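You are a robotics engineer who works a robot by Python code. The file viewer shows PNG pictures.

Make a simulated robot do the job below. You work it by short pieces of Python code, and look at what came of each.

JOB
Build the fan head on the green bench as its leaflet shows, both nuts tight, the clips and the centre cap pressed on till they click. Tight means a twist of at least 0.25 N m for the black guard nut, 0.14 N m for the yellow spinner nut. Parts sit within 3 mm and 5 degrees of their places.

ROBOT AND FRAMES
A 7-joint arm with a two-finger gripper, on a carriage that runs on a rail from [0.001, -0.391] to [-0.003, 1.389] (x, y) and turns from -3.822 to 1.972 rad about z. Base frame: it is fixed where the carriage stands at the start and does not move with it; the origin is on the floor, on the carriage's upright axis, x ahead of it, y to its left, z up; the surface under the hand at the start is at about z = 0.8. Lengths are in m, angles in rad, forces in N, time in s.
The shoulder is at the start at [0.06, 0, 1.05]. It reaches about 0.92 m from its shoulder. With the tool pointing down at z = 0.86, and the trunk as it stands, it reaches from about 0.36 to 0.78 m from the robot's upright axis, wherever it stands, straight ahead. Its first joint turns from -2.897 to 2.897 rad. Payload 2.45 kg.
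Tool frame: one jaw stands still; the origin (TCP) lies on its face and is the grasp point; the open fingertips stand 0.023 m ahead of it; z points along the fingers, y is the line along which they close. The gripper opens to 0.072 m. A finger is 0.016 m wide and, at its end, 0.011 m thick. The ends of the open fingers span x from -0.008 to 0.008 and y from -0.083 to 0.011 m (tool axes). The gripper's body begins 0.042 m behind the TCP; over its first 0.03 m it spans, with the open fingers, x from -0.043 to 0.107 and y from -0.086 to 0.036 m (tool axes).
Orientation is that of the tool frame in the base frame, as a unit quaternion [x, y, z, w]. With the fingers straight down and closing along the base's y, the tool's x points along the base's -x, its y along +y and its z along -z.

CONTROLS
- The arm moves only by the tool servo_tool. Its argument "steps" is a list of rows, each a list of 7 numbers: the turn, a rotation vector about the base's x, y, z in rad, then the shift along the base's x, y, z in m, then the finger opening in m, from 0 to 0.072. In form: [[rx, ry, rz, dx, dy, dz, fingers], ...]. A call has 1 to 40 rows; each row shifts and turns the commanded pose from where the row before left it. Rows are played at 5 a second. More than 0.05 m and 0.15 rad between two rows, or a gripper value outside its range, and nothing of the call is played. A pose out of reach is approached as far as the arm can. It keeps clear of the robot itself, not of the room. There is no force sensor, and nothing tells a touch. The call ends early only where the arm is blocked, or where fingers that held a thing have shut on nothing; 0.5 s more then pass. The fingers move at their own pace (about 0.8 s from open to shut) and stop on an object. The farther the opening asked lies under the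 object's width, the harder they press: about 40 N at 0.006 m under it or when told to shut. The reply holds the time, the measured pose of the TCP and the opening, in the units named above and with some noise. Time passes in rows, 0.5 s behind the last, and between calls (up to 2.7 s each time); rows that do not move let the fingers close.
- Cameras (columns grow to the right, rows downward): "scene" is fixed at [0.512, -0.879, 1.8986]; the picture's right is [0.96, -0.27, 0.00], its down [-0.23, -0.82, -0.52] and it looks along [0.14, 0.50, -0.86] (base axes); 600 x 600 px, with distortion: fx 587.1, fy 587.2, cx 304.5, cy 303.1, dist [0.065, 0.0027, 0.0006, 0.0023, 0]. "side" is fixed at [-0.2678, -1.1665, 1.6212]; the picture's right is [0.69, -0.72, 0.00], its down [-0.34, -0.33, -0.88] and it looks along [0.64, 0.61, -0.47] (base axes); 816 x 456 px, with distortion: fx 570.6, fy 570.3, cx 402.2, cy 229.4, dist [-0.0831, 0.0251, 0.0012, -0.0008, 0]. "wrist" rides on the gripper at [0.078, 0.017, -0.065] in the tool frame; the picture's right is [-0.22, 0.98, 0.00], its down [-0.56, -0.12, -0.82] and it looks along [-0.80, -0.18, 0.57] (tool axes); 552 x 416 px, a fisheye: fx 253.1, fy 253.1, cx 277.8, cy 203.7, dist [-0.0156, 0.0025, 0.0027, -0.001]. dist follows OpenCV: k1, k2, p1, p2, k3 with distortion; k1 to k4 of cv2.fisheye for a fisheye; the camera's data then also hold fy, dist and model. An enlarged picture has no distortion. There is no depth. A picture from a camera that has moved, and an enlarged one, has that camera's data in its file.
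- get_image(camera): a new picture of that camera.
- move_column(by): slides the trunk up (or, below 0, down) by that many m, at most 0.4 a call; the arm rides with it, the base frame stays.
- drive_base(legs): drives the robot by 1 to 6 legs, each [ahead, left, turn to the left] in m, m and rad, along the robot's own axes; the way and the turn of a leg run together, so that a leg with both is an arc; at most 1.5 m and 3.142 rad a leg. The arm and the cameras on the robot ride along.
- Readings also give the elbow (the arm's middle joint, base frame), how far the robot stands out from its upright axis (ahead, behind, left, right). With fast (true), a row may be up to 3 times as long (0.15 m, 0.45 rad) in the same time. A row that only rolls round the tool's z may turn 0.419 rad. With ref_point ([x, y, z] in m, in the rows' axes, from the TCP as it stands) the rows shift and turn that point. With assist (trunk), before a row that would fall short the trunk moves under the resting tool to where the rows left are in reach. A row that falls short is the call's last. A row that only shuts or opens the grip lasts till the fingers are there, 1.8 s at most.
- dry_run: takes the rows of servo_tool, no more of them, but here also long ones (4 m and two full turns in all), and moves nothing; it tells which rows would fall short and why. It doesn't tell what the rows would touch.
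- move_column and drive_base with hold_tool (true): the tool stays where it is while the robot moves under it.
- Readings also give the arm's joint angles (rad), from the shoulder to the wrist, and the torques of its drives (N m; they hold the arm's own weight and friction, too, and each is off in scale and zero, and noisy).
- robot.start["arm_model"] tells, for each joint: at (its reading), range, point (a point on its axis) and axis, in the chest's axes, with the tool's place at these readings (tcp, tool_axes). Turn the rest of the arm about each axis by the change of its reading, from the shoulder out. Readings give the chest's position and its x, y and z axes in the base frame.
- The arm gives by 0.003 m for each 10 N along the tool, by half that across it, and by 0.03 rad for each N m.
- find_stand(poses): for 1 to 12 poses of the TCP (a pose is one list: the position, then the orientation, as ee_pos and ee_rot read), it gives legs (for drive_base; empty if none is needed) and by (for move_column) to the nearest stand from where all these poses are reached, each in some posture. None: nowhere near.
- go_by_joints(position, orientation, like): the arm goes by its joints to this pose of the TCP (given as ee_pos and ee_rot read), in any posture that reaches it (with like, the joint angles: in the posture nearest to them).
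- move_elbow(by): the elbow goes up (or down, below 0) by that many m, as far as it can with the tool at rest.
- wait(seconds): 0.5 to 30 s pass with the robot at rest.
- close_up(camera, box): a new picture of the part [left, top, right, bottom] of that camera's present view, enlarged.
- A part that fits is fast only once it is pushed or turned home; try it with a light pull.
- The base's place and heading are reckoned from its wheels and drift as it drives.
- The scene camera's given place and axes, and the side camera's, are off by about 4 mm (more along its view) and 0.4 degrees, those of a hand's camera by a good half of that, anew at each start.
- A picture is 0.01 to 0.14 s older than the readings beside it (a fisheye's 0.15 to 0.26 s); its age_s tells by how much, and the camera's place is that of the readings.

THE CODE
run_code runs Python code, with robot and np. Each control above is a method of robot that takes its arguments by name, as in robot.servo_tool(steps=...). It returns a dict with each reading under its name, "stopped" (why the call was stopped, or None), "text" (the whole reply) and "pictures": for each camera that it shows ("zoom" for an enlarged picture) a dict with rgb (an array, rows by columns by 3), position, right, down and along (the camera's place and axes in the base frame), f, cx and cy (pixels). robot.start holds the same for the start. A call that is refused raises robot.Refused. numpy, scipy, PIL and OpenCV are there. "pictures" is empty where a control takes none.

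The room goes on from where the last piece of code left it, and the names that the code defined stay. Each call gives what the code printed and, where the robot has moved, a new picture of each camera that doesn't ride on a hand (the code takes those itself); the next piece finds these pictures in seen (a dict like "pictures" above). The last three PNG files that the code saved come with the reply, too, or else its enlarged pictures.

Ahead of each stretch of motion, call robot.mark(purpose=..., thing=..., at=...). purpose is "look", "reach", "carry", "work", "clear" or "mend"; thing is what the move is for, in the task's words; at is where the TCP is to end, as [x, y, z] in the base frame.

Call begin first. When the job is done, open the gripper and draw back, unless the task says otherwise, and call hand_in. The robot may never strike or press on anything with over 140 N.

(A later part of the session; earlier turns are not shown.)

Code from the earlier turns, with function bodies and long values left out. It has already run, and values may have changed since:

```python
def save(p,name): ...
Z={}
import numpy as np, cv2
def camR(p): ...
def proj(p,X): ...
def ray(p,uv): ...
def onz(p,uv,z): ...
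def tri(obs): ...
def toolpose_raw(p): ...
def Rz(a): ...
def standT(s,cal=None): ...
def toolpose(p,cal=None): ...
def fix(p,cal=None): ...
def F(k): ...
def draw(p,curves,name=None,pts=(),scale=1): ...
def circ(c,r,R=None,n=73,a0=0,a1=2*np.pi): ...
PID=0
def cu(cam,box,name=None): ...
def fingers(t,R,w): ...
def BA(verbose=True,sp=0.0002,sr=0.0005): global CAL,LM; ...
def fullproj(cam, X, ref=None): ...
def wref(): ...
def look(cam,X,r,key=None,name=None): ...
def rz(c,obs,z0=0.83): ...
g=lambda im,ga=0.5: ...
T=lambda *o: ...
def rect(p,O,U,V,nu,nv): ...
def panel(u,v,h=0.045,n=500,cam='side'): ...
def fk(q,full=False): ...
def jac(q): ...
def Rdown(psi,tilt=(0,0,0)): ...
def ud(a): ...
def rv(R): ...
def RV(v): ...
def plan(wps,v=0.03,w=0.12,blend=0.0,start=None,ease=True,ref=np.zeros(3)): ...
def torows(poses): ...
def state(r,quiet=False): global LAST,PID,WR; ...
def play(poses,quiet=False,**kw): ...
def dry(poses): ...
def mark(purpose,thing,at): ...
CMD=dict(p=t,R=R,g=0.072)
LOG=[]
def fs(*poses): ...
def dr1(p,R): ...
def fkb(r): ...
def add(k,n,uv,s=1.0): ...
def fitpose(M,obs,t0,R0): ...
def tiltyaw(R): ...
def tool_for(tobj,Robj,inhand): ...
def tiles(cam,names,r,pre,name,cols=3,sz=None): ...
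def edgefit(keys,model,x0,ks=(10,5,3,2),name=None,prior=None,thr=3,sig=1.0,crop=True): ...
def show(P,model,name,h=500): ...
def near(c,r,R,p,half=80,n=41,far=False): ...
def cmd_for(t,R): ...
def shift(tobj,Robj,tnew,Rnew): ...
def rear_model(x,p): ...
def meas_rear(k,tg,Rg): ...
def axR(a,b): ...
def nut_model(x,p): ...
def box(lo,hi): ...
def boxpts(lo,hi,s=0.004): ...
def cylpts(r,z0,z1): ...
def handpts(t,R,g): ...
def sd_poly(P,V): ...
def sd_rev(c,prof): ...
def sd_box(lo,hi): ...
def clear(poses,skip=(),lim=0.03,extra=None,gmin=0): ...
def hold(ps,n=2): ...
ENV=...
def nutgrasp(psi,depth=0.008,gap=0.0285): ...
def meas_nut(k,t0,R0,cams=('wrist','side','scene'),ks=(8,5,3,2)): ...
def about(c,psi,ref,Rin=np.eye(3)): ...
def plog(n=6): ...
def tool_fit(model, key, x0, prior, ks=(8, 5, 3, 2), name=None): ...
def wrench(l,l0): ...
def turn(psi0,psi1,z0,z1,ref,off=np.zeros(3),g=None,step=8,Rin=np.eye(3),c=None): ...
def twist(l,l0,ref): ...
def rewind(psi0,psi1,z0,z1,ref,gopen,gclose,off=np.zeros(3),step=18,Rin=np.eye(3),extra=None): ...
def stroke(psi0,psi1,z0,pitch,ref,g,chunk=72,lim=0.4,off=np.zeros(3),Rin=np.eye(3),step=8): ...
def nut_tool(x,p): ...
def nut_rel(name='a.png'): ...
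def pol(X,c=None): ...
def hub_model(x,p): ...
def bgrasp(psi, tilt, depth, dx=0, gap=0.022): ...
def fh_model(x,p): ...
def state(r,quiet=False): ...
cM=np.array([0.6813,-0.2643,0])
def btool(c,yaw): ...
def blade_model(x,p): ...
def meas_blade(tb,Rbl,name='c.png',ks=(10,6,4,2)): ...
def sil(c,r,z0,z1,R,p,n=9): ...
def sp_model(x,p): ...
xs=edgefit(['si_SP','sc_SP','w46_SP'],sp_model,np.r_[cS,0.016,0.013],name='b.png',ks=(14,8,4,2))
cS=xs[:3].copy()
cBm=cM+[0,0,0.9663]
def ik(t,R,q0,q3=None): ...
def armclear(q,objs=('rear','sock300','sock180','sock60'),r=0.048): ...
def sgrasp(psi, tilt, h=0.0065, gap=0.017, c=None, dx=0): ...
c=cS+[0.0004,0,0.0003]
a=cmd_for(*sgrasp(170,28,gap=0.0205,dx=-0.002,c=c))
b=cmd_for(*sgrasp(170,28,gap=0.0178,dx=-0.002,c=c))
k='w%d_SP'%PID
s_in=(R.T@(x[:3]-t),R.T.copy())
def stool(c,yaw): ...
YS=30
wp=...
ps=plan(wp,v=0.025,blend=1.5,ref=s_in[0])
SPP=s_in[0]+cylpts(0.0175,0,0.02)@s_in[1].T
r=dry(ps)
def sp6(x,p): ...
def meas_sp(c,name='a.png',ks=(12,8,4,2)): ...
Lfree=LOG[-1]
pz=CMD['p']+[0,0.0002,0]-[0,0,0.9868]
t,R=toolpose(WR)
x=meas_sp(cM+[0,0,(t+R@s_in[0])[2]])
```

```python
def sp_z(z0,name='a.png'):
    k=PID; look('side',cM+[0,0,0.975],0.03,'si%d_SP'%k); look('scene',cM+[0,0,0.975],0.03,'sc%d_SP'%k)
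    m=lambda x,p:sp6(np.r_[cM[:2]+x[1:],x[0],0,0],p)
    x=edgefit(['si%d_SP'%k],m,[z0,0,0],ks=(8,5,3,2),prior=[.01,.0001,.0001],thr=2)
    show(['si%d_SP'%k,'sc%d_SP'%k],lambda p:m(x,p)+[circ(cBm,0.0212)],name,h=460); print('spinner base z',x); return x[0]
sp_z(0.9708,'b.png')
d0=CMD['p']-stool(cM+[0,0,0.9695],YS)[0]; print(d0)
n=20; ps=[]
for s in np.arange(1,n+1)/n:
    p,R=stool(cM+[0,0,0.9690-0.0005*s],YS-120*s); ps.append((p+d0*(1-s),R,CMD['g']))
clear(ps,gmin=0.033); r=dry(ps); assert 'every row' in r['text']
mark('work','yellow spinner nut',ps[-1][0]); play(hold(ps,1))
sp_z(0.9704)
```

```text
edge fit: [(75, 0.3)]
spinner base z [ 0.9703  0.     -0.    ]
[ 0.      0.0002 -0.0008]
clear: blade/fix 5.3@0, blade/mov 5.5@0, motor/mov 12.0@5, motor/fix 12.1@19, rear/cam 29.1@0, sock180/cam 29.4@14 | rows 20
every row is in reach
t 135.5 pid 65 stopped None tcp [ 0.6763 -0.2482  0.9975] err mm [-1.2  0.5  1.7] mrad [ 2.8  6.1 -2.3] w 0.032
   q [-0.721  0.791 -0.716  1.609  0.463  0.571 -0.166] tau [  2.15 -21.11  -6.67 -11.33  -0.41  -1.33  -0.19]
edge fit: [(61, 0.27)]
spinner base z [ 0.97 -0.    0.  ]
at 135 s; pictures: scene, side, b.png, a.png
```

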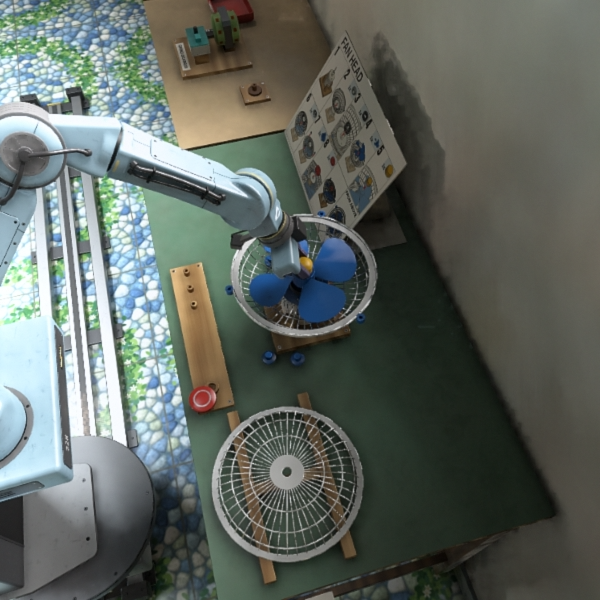

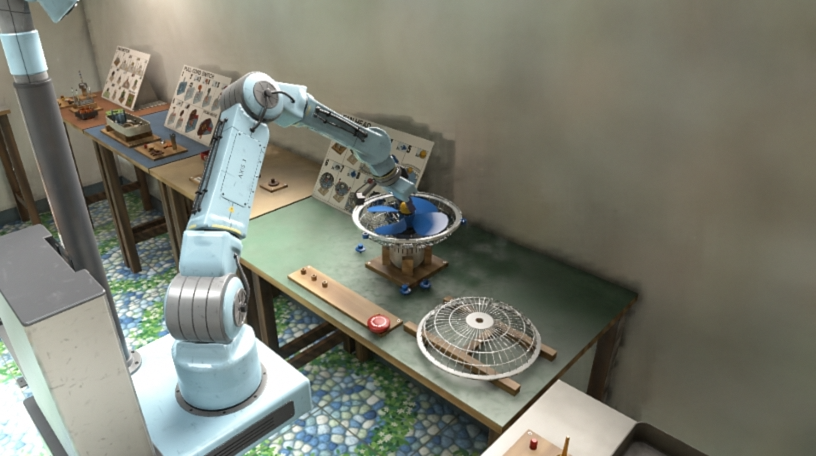

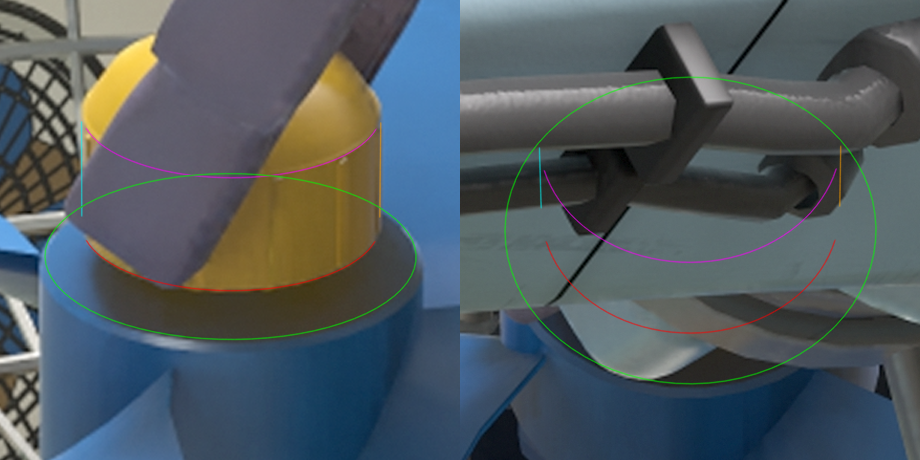

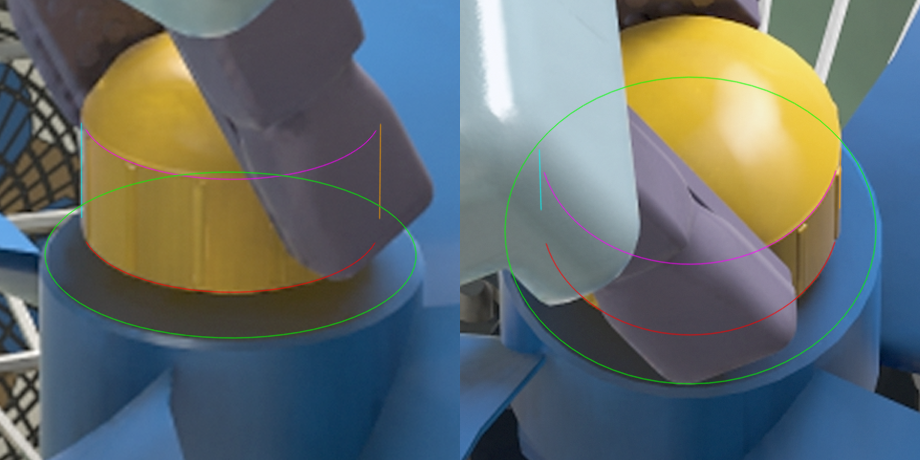

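```python
L1=LOG[-1]; pdown=CMD['p'].copy()
play(hold(plan([(CMD['p']+[0,0,0.004],None,None)],v=0.002,ease=False),1)); print(wrench(LOG[-1],L1))
sp_z(0.9705)
```

```text
t 136.4 pid 66 stopped None tcp [ 0.6757 -0.2477  0.9969] err mm [-1.8  1.1 -3. ] mrad [ 2.2  9.5 -0.6] w 0.032
   q [-0.723  0.791 -0.717  1.609  0.459  0.574 -0.164] tau [  1.67 -24.35  -6.74 -13.04  -0.52  -1.09  -0.19]
[ 0.4387  1.8557  6.9244 -0.2496  0.9767 -0.2129]
edge fit: [(60, 0.39)]
spinner base z [ 0.97 -0.   -0.  ]
at 136 s; pictures: scene, side, a.png
```

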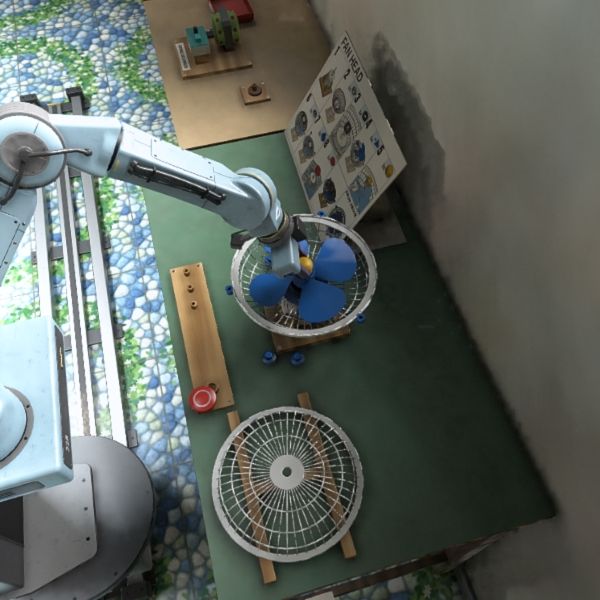

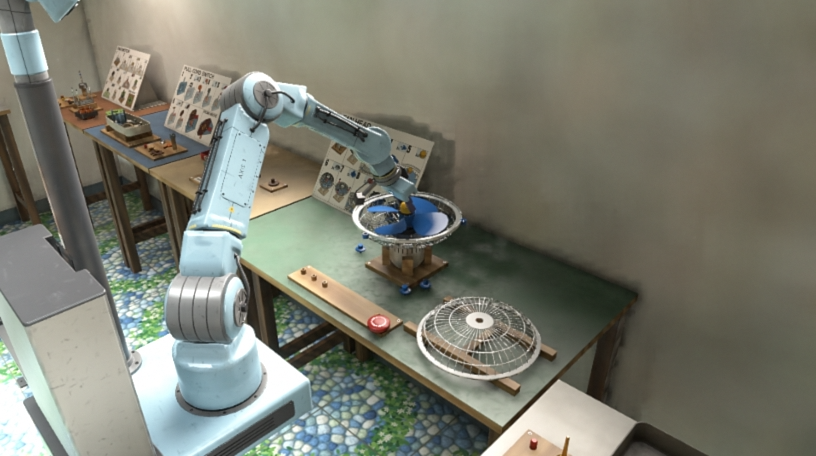

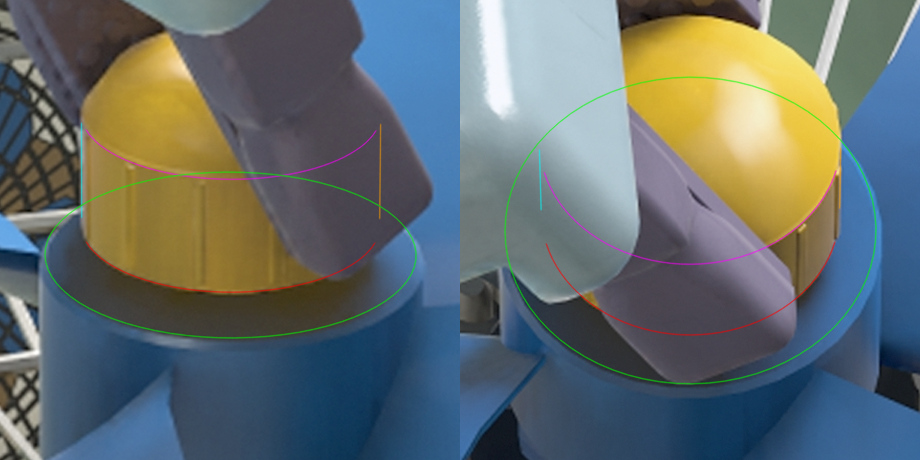

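```python
sr=np.array([0,-0.0164,0.028]); srw=sr+[0,-0.009,0]
p0,R0=CMD['p']-[0,0,0.002],CMD['R'].copy()
ps=[(p0,R0,0.038),(p0+0.004*R0[:,1],R0,0.05)]
n=14; sp=np.minimum(1,np.minimum(np.arange(1,n+1),np.arange(n,0,-1))/3.); S_=np.cumsum(sp)/sp.sum()
for s in S_:
    k=max(0,1-s/0.8); ps.append((*cmd_for(*sgrasp(80+160*s,28*k,h=0.005+0.004*k,gap=0.0254,c=cM+[0,0,0.970],dx=-0.002*k)),0.05))
ps+=[(*about(cM+[0,0,0.970],240,sr+[0,-0.004,0]),0.044),(*about(cM+[0,0,0.970],240,sr+[0,-0.001,0]),0.038)]
ENV['spinner']=sd_rev(cM,[(0.0172,0.970),(0.0172,0.9845),(0.008,0.993)])
clear(ps[1:-1]); r=dry(ps); assert 'every row' in r['text']
mark('work','yellow spinner nut',ps[-1][0])
play(hold(ps,1),fast=True); Lfree=LOG[-1]
def sp_tool(x,p):
    c=x[:3]; return [near(c,0.017,None,p,70),near(c-[0,0,0.0142],0.017,None,p,75)]+sil(c,0.017,-0.001,-0.013,None,p)
def sp_rel(x0,name='a.png'):
    k='w%d_SP'%PID; look('wrist',cM+[0,0,0.975],0.036,k)
    x=tool_fit(sp_tool,k,x0,[.01,.01,.01],ks=(14,8,5,3,2),name=name); print('in tool',x); return x
srel=sp_rel(sr+[0,-0.001,0])
```

```text
clear: spinner/fix 3.0@0, spinner/mov 6.4@15, blade/fix 7.6@0, blade/mov 8.8@15, motor/fix 16.1@0, motor/mov 19.3@15 | rows 16
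every row is in reach
t 140.4 pid 67 stopped None tcp [ 0.6733 -0.2808  0.9972] err mm [ 0.3  0.2 -0.7] mrad [ 0.4 -1.3  4.7] w 0.0379
   q [-0.08   0.808  0.155  1.279 -0.471  1.248 -2.714] tau [ -0.46 -24.47   0.11 -11.2    0.    -0.05   0.04]
edge fit: [(87, 0.22)]
in tool [-0.0009 -0.0183  0.0277]
at 140 s; pictures: scene, side, a.png
```

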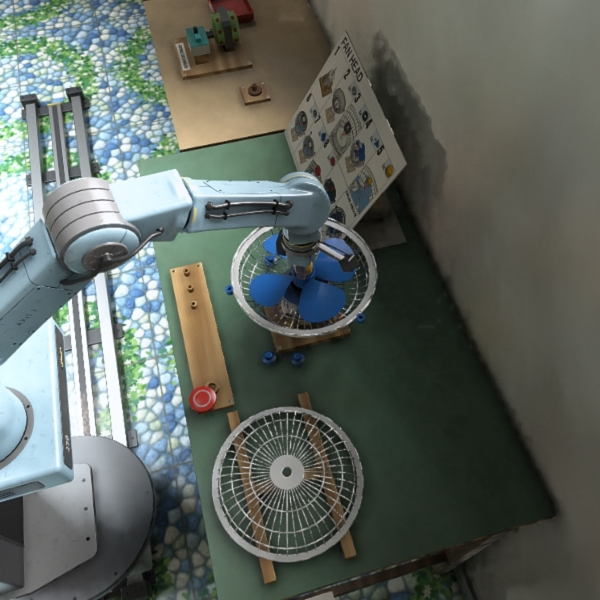

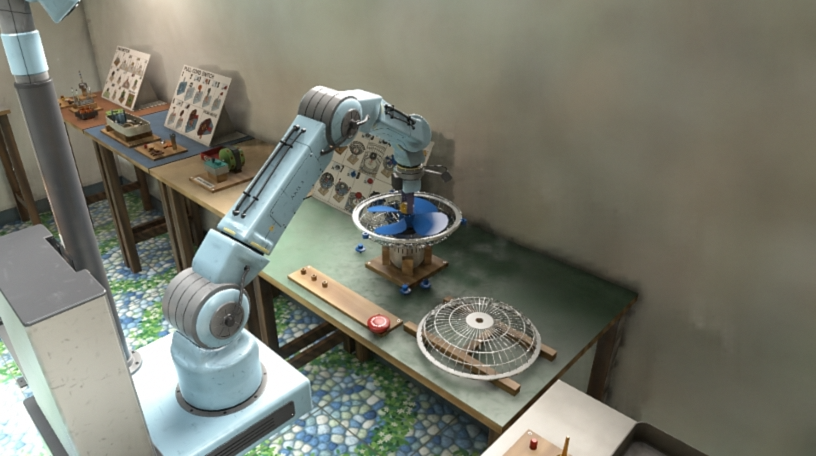

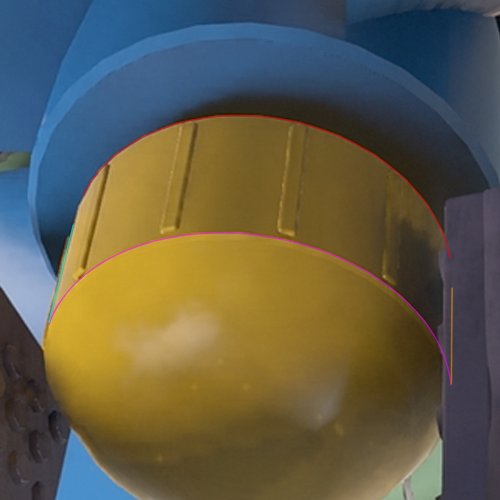

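```python
off=np.array([-0.0002,0.0007,0])
play([(*about(cM+off+[0,0,0.970],240,sr),0.028)],quiet=True)
psi,zc=stroke(240,-120,0.9697,0.00125,sr,0.028,chunk=120,lim=0.25,off=off)
srel=sp_rel(sr,'b.png'); zs=sp_z(0.9688)
```

```text
t 144.5 pid 69 stopped None tcp [ 0.6721 -0.2513  0.9967] err mm [-1.4 -0.3 -0.5] mrad [-9.5  6.  -1.6] w 0.033
   q [-0.417  0.852 -0.391  1.244 -0.052  1.314 -0.878] tau [ -1.33 -25.08  -2.1  -15.04   0.38  -0.81  -0.09]
t 147.9 pid 70 stopped None tcp [ 0.6977 -0.2642  0.9969] err mm [-0.2  1.2  0.1] mrad [ 4.4  4.4 -0.7] w 0.033
   q [-0.574  1.04  -0.909  1.119  0.323  1.573  0.859] tau [  0.45 -25.8   -6.02  -8.76  -0.1   -0.27  -0.04]
t 151.3 pid 71 stopped None tcp [ 0.6737 -0.2802  0.9958] err mm [ 0.4 -0.7 -0.5] mrad [ 5.3 -1.8 -2. ] w 0.033
   q [-0.738  1.264 -1.464  1.281  0.644  1.894  2.539] tau [ -2.86 -25.84  -8.61  -5.29   0.4    0.4    0.01]
psi -120 z 0.96845
edge fit: [(76, 0.22)]
in tool [-0.0009 -0.0166  0.0271]
edge fit: [(60, 0.43)]
spinner base z [ 0.9687 -0.     -0.    ]
at 151 s; pictures: scene, side, b.png, a.png
```

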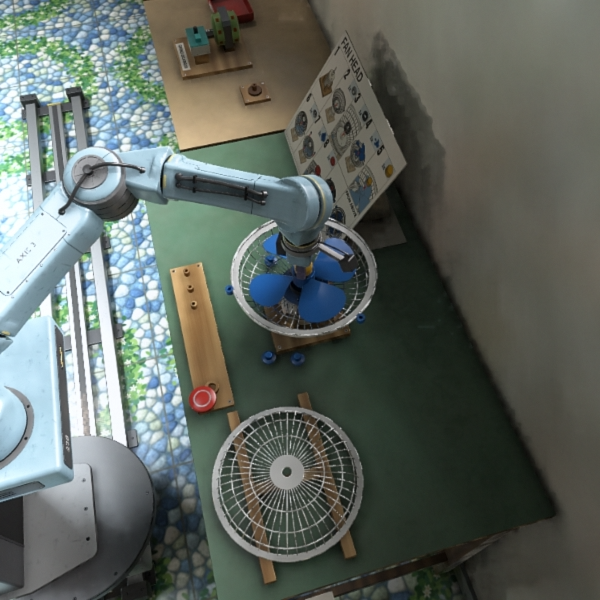

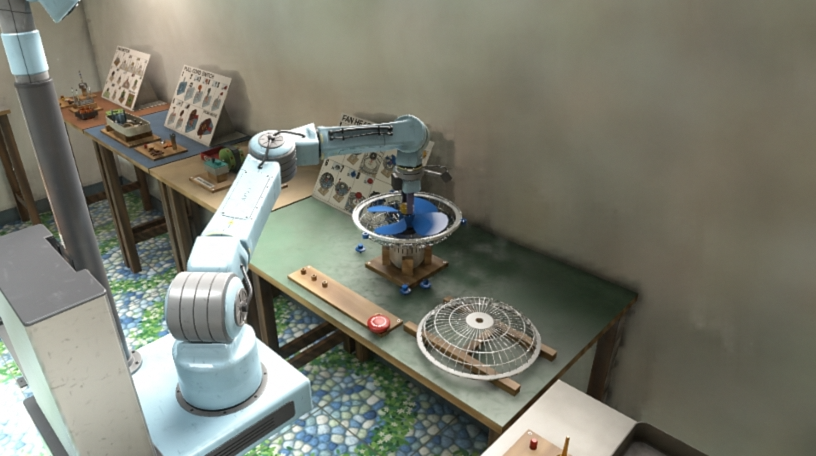

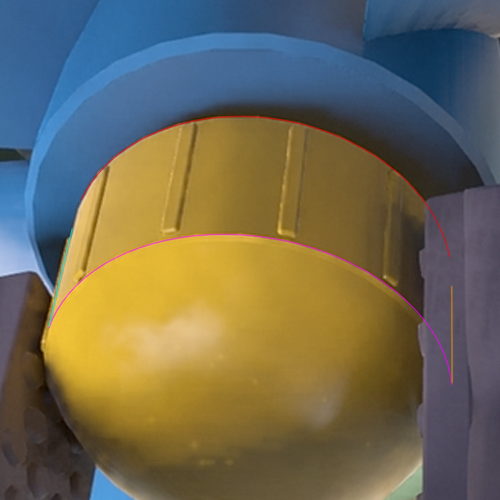

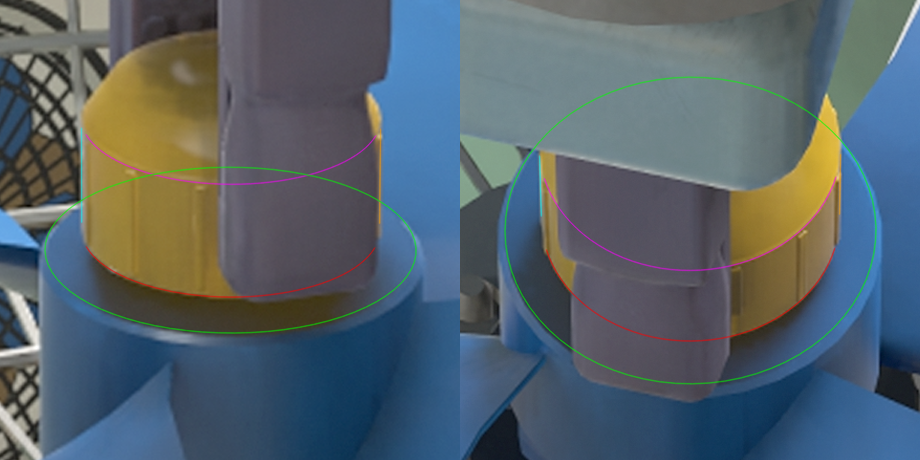

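```python
ps=turn(-120,-144,zc,zc-0.0001,sr,off); r=dry(ps); assert 'every row' in r['text']; play(ps)
ps=rewind(-144,250,0.9686,0.9693,sr,0.05,0.028,off=off); r=dry(ps); assert 'every row' in r['text']
play(ps,fast=True)
zt=toolpose(WR)[0][2]-0.028; print(zt)
psi,zc=stroke(250,-142,zt,0.00125,sr,0.028,chunk=136,lim=0.25,off=off)
srel=sp_rel(sr,'b.png'); zs=sp_z(0.9673)
```

```text
every row is in reach
t 152.2 pid 72 stopped None tcp [ 0.6678 -0.2752  0.9967] err mm [-0.5 -0.4  0.5] mrad [ 0.4 -6.5 -3.1] w 0.033
   q [-0.764  1.332 -1.583  1.307  0.681  2.007  2.873] tau [ -3.22 -25.88  -8.66  -5.4    0.7    0.7   -0.01]
every row is in reach
t 158.6 pid 73 stopped None tcp [ 0.6762 -0.2805  0.9977] err mm [0.3 0.2 0.5] mrad [-0.6  0.4  5.9] w 0.033
   q [-0.068  0.819  0.182  1.26  -0.504  1.267 -2.88 ] tau [ -1.48 -25.02   1.65 -11.07   0.45  -0.03  -0.01]
0.9698349683123609
t 162.4 pid 74 stopped None tcp [ 0.674  -0.2499  0.9969] err mm [-1.   0.4 -0.3] mrad [-1.6  5.5 -2.9] w 0.033
   q [-0.417  0.855 -0.393  1.237 -0.044  1.316 -0.777] tau [ -2.08 -25.93  -2.82 -14.72   0.03  -0.65  -0.05]
t 166.1 pid 75 stopped None tcp [ 0.6958 -0.2707  0.9962] err mm [-0.9  0.8 -0.6] mrad [ 0.4  1.2 -0.4] w 0.033
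   q [-0.604  1.073 -1.016  1.136  0.391  1.613  1.173] tau [ -0.6  -27.39  -6.57 -10.99   0.54  -0.24   0.09]
t 169.5 pid 76 stopped None tcp [ 0.6683 -0.2758  0.9964] err mm [-0.3 -0.5  0.1] mrad [-3.1  0.5  6.2] w 0.033
   q [-0.759  1.318 -1.557  1.299  0.665  1.988  2.85 ] tau [ -1.41 -26.24  -9.3   -4.44   0.33   0.21   0.05]
psi -142 z 0.9684738572012498
edge fit: [(76, 0.18)]
in tool [-0.0006 -0.0165  0.0285]
edge fit: [(84, 0.44)]
spinner base z [ 0.9673  0.     -0.    ]
at 169 s; pictures: scene, side, b.png, a.png
```

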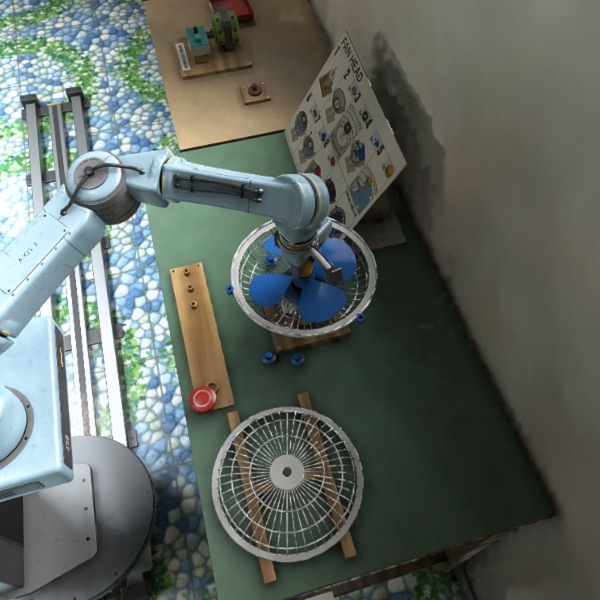

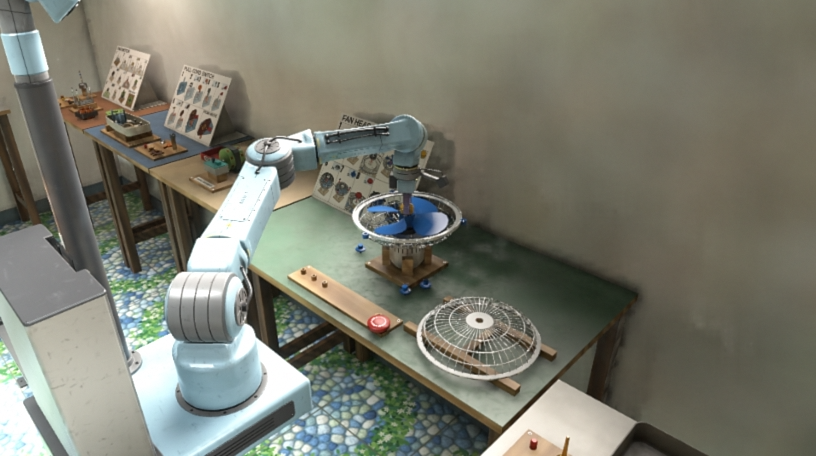

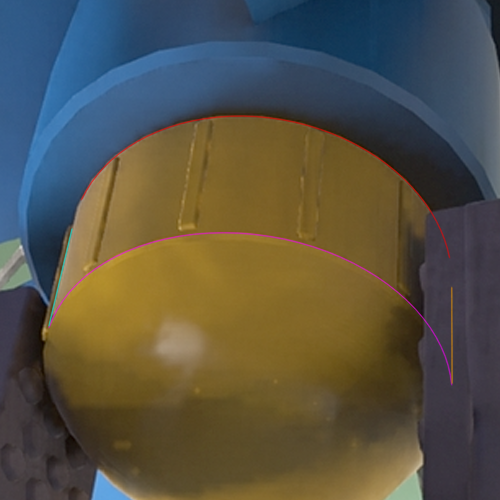

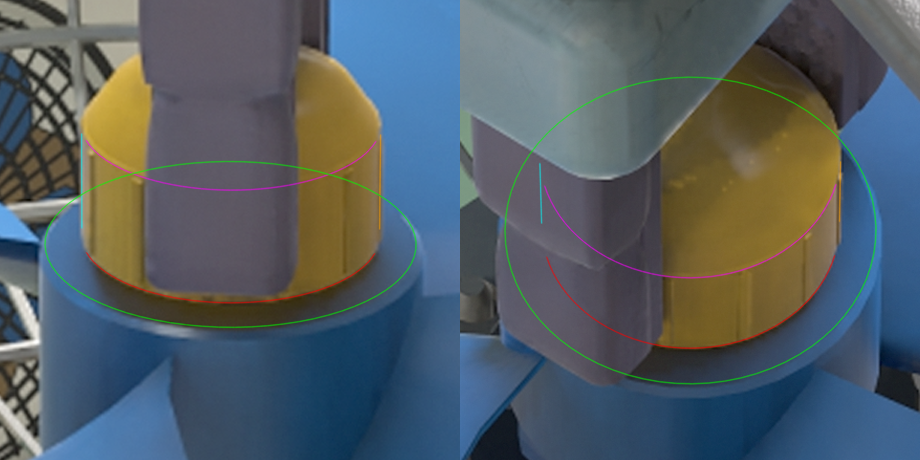

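```python
ps=rewind(-142,232,0.9684,0.9678,sr,0.05,0.028,off=off); r=dry(ps); assert 'every row' in r['text']
play(ps,fast=True)
zt=toolpose(WR)[0][2]-0.028; print(zt)
psi,zc=stroke(232,64,zt,0.00125,sr,0.028,chunk=168,lim=0.25,off=off)
Lrun=LOG[-1]
srel=sp_rel(sr,'b.png'); zs=sp_z(0.9667); im0=Z['w%d_SP'%PID]['rgb']
```

```text
every row is in reach
t 175.5 pid 77 stopped None tcp [ 0.6715 -0.2776  0.9972] err mm [0.1 0.6 1.5] mrad [ 2.4 -6.5  0.9] w 0.0319
   q [-0.101  0.799  0.126  1.293 -0.443  1.23  -2.573] tau [ -1.07 -23.32   0.07  -9.1    0.07   0.42   0.01]
0.969335225837777
t 180.0 pid 78 stopped None tcp [ 0.6871 -0.25    0.9974] err mm [-1.7  0.6  0.8] mrad [3.2 7.9 0.5] w 0.0319
   q [-0.503  0.937 -0.623  1.159  0.12   1.431 -0.059] tau [ -0.64 -28.03  -5.33 -13.4    0.08  -0.53   0.07]
psi 64 z 0.9687518925044436
edge fit: [(78, 0.27)]
in tool [-0.0004 -0.0162  0.0306]
edge fit: [(77, 0.3)]
spinner base z [ 0.9667  0.     -0.    ]
at 180 s; pictures: scene, side, b.png, a.png
```

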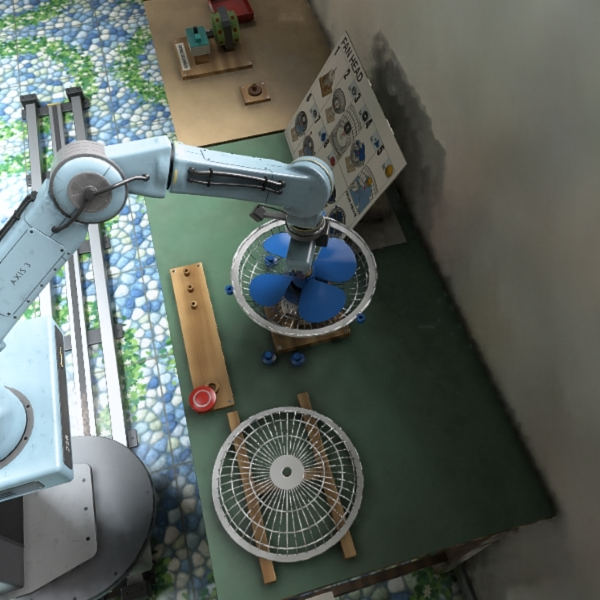

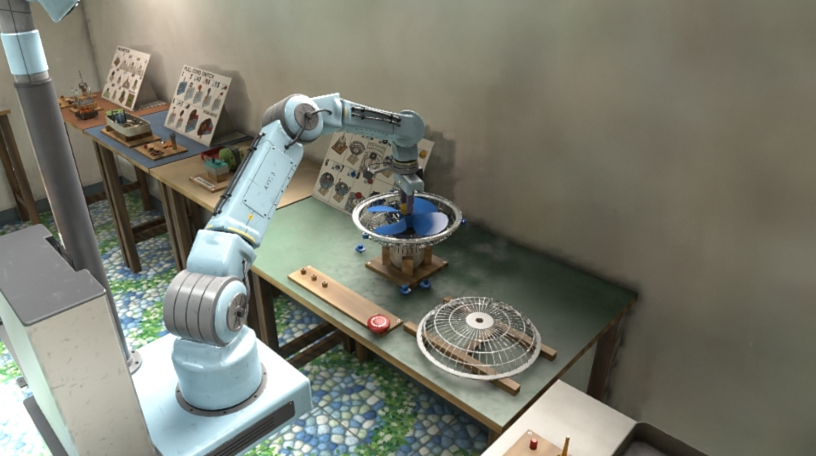

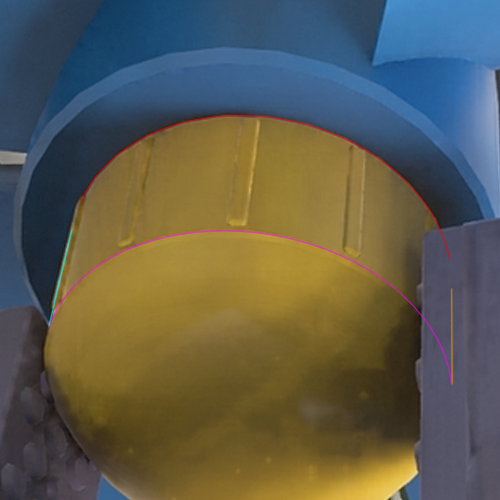

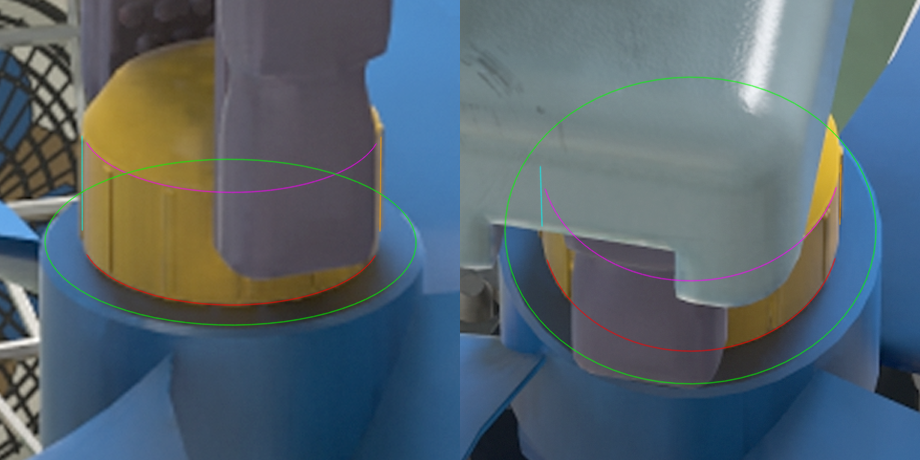

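```python
for i in range(10):
    play(turn(psi,psi-7,zc,zc,sr,off,step=3.5)); psi-=7; tw=twist(LOG[-1],Lrun,sr); print(psi,tw)
    if tw[1]<-0.3 or LOG[-1]['tau'][6]>0.3: break
srel=sp_rel(srel,'b.png'); save(np.hstack([im0,Z['w%d_SP'%PID]['rgb']]),'a.png'); zs=sp_z(0.9666,'c.png')
```

```text
t 180.8 pid 79 stopped None tcp [ 0.6891 -0.2508  0.9975] err mm [-1.4  0.7  0.9] mrad [4.1 7.3 2.9] w 0.0319
   q [-0.51   0.948 -0.651  1.15   0.141  1.445  0.04 ] tau [ -0.28 -27.62  -5.06 -14.18   0.06  -0.33   0.12]
57 (array([6.9924, 1.1679, 0.9421]), np.float64(-0.12601628910314408))
t 181.5 pid 80 stopped None tcp [ 0.6908 -0.2525  0.9973] err mm [-1.4  0.3  0.6] mrad [3.1 4.6 5. ] w 0.0319
   q [-0.518  0.956 -0.681  1.147  0.162  1.454  0.143] tau [ -0.9  -26.68  -4.88 -12.87   0.17  -0.08   0.22]
50 (array([ 1.4047,  0.8287, -1.2357]), np.float64(-0.15811257929796438))
t 182.4 pid 81 stopped None tcp [ 0.6932 -0.2538  0.9975] err mm [-0.4  0.3  0.9] mrad [1.8 1.  9. ] w 0.0324
   q [-0.525  0.969 -0.709  1.136  0.182  1.468  0.241] tau [  0.22 -27.38  -4.94 -11.81   0.23  -0.06   0.28]
43 (array([-4.6193, -1.7042, -1.8371]), np.float64(-0.1776269637185398))
t 183.2 pid 82 stopped None tcp [ 0.6941 -0.2561  0.9974] err mm [-0.8 -0.4  0.8] mrad [ 2.3  1.1 14.1] w 0.0328
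   q [-0.545  0.99  -0.771  1.131  0.227  1.494  0.319] tau [ -0.45 -26.99  -4.97 -11.18   0.17   0.3    0.32]
36 (array([-7.3895, -1.4825, -2.0436]), np.float64(-0.2000190797345364))
edge fit: [(81, 0.22)]
in tool [ 0.001  -0.0168  0.0312]
edge fit: [(79, 0.27)]
spinner base z [ 0.9666  0.     -0.    ]
at 183 s; pictures: scene, side, b.png, a.png, c.png
```

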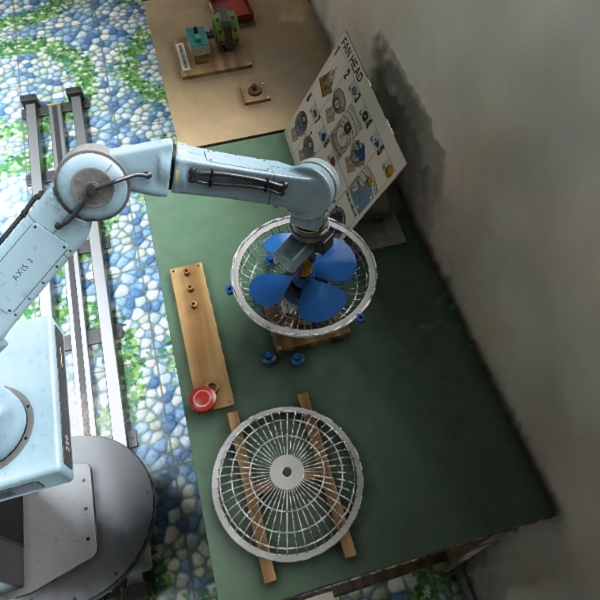

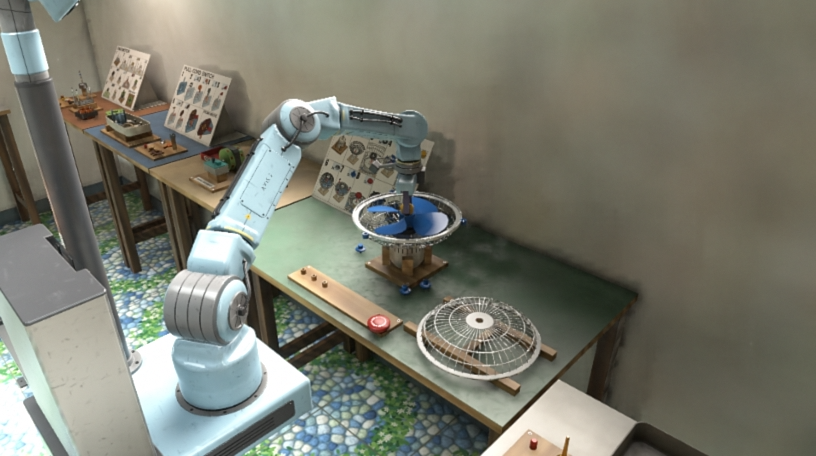

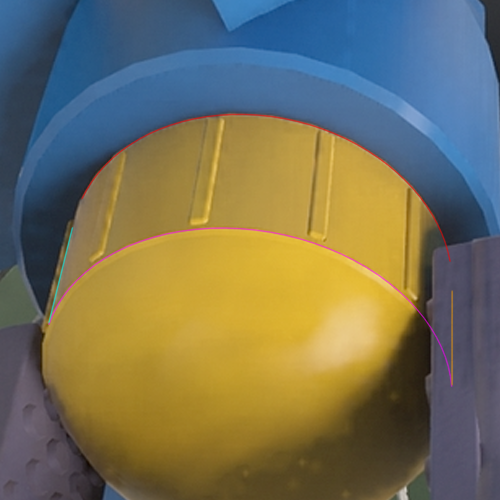

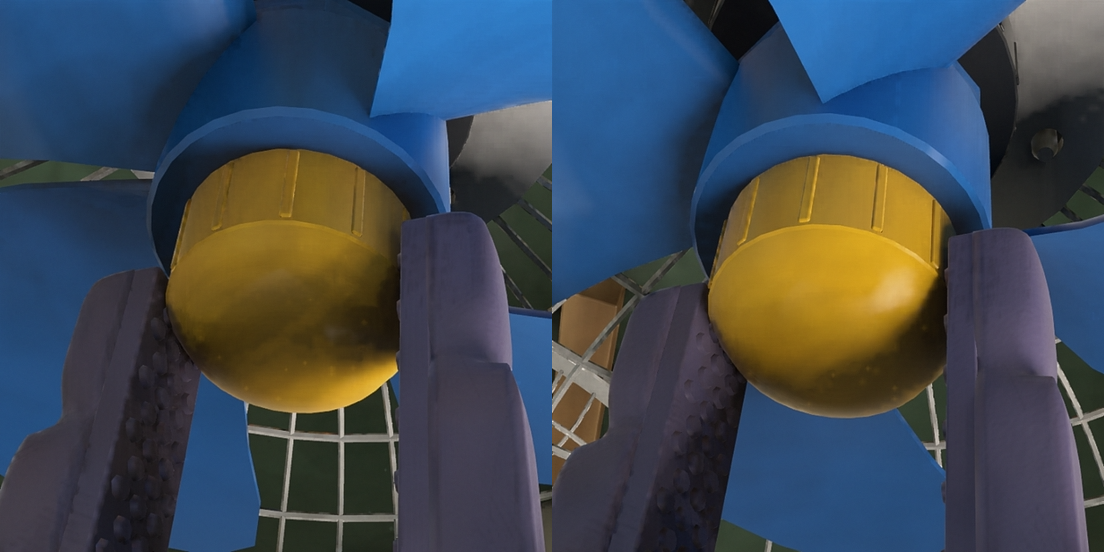

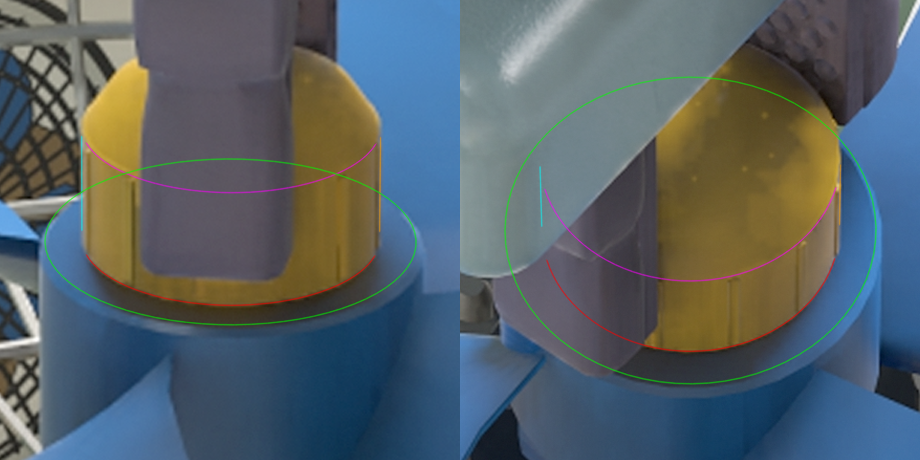

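```python
im0=Z['w%d_SP'%PID]['rgb']; s0=Z['si%d_SP'%PID]['rgb']; sc0=Z['sc%d_SP'%PID]['rgb']
play([(CMD['p'],CMD['R'],0.020)]+turn(psi,psi-7,zc,zc,sr,off,g=0.020,step=3.5)); psi-=7; print(psi,twist(LOG[-1],Lrun,sr))
state(robot.wait(seconds=0.5)); print(twist(LOG[-1],Lrun,sr))
srel=sp_rel(srel,None); save(np.hstack([im0,Z['w%d_SP'%PID]['rgb']]),'a.png'); zs=sp_z(0.9666,'c.png'); save(np.hstack([sc0,Z['sc%d_SP'%PID]['rgb']]),'b.png')
```

```text
t 184.2 pid 83 stopped None tcp [ 0.6953 -0.2573  0.9974] err mm [-0.7  0.1  0.8] mrad [ 2.2  4.1 12.2] w 0.0328
   q [-0.552  1.    -0.799  1.127  0.244  1.51   0.422] tau [ -1.25 -26.76  -5.55 -10.38   0.3    0.12   0.43]
29 (array([-14.1975,  -1.9488,  -3.7168]), np.float64(-0.28381850157650373))
t 184.7 pid 84 stopped None tcp [ 0.6952 -0.2574  0.9972] err mm [-0.7  0.   0.6] mrad [ 2.3  3.7 11.2] w 0.0328
   q [-0.552  1.    -0.799  1.129  0.246  1.508  0.424] tau [ -0.88 -26.65  -5.3  -11.03   0.23   0.22   0.4 ]
(array([-8.7785, -1.2905, -2.7558]), np.float64(-0.2853570851099133))
edge fit: [(79, 0.25)]
in tool [ 0.0006 -0.0165  0.0307]
edge fit: [(70, 0.33)]
spinner base z [ 0.9666  0.     -0.    ]
at 185 s; pictures: scene, side, a.png, c.png, b.png
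```

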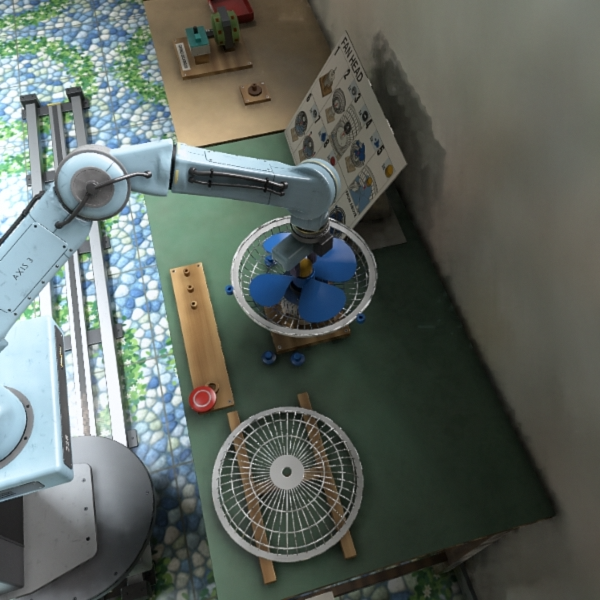

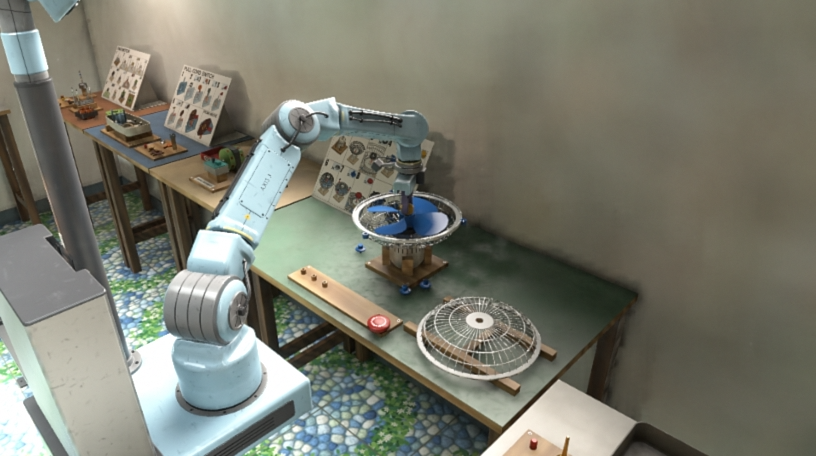

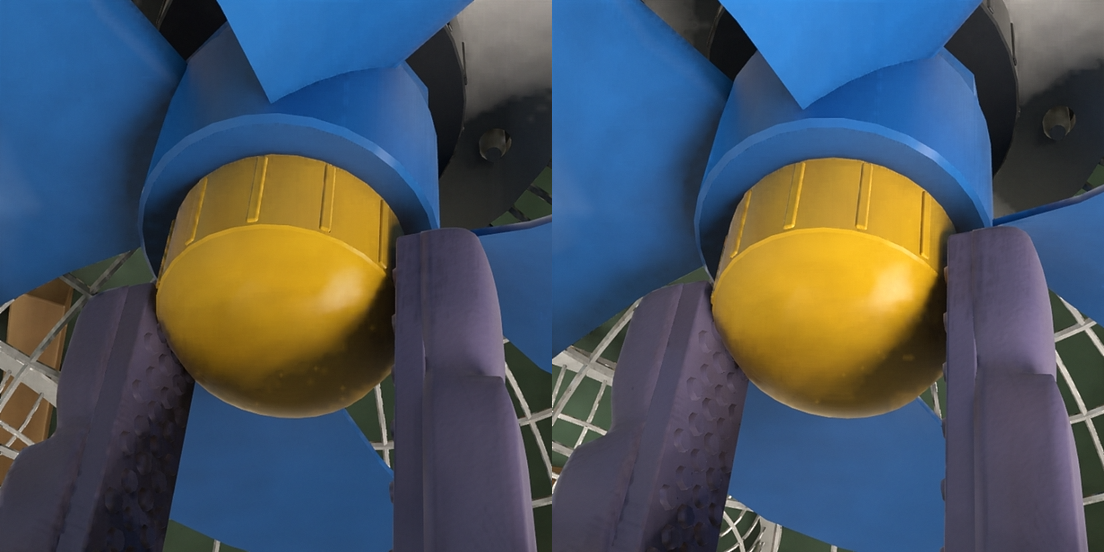

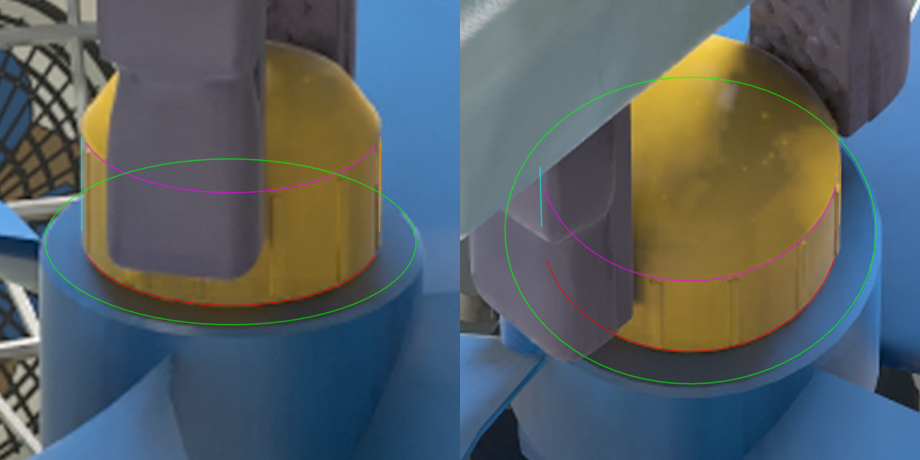

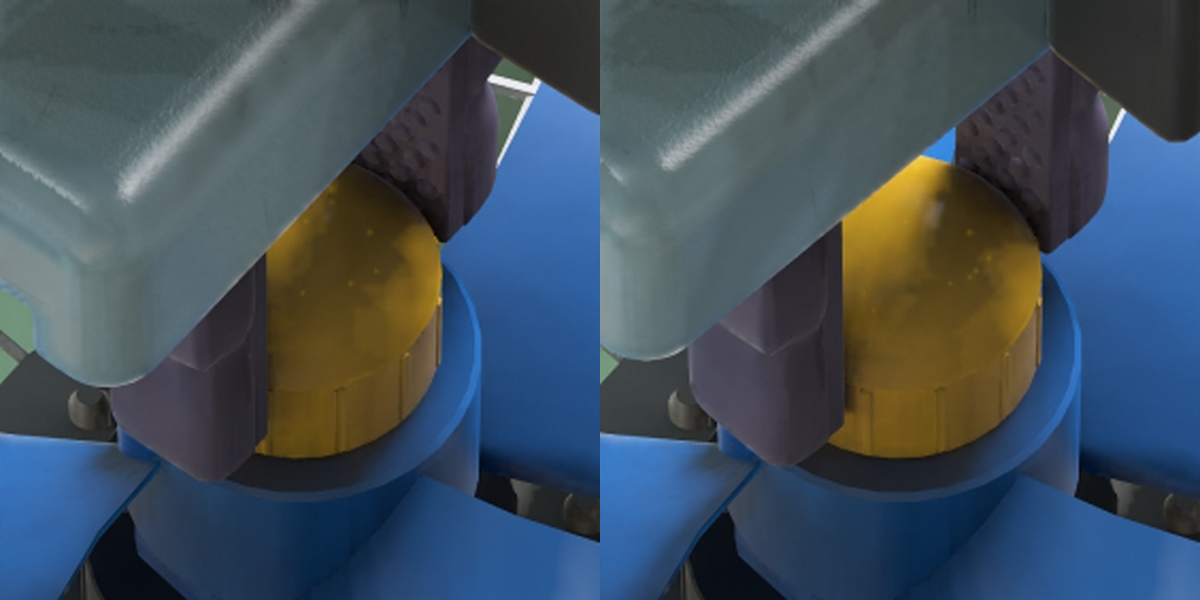

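```python
for l in LOG:
    if l['pid'] in (1,3,4,5,8): print(l['pid'],l['q'],l['tau'])
l5,l8=[l for l in LOG if l['pid'] in(5,8)]
J=jac(l5['q']); print('per 100 g',J.T@np.r_[0,0,0.98,np.cross([0.155,0,0],[0,0,0.98])])
cF=LM['FC']*[1,1,0]
look('side',cF+0.132*ud(200)+[0,0,0.82],0.03,'si_F1','a.png')
look('side',cF+0.132*ud(240)+[0,0,0.82],0.03,'si_F2','b.png')
look('scene',cF+0.132*ud(200)+[0,0,0.82],0.04,'sc_F1','c.png');
```

```text
1 [-0.365  0.59   0.237  2.07  -0.424  0.593 -0.178] [  0.01 -18.3    0.34  -6.93  -0.12   0.01   0.04]
3 [-0.386  0.639  0.22   2.066 -0.422  0.541 -0.152] [  0.02 -18.74   0.45  -7.19  -0.23   0.07  -0.04]
4 [ 0.672  0.503  0.208  1.627 -0.389  1.121 -2.351] [ -0.88 -20.26   0.49 -11.54   0.06  -0.21   0.06]
5 [ 0.665  0.599  0.197  1.717 -0.353  0.899 -2.26 ] [ -0.68 -21.04   0.49 -10.58   0.05  -0.24   0.05]
8 [ 0.674  0.585  0.208  1.719 -0.36   0.909 -2.271] [ -0.23 -19.62   0.31 -10.41  -0.08   0.01  -0.01]
per 100 g [ 0.     -0.6388  0.0963 -0.4031  0.0473 -0.1127  0.0009]
at 185 s; pictures: a.png, b.png, c.png
```

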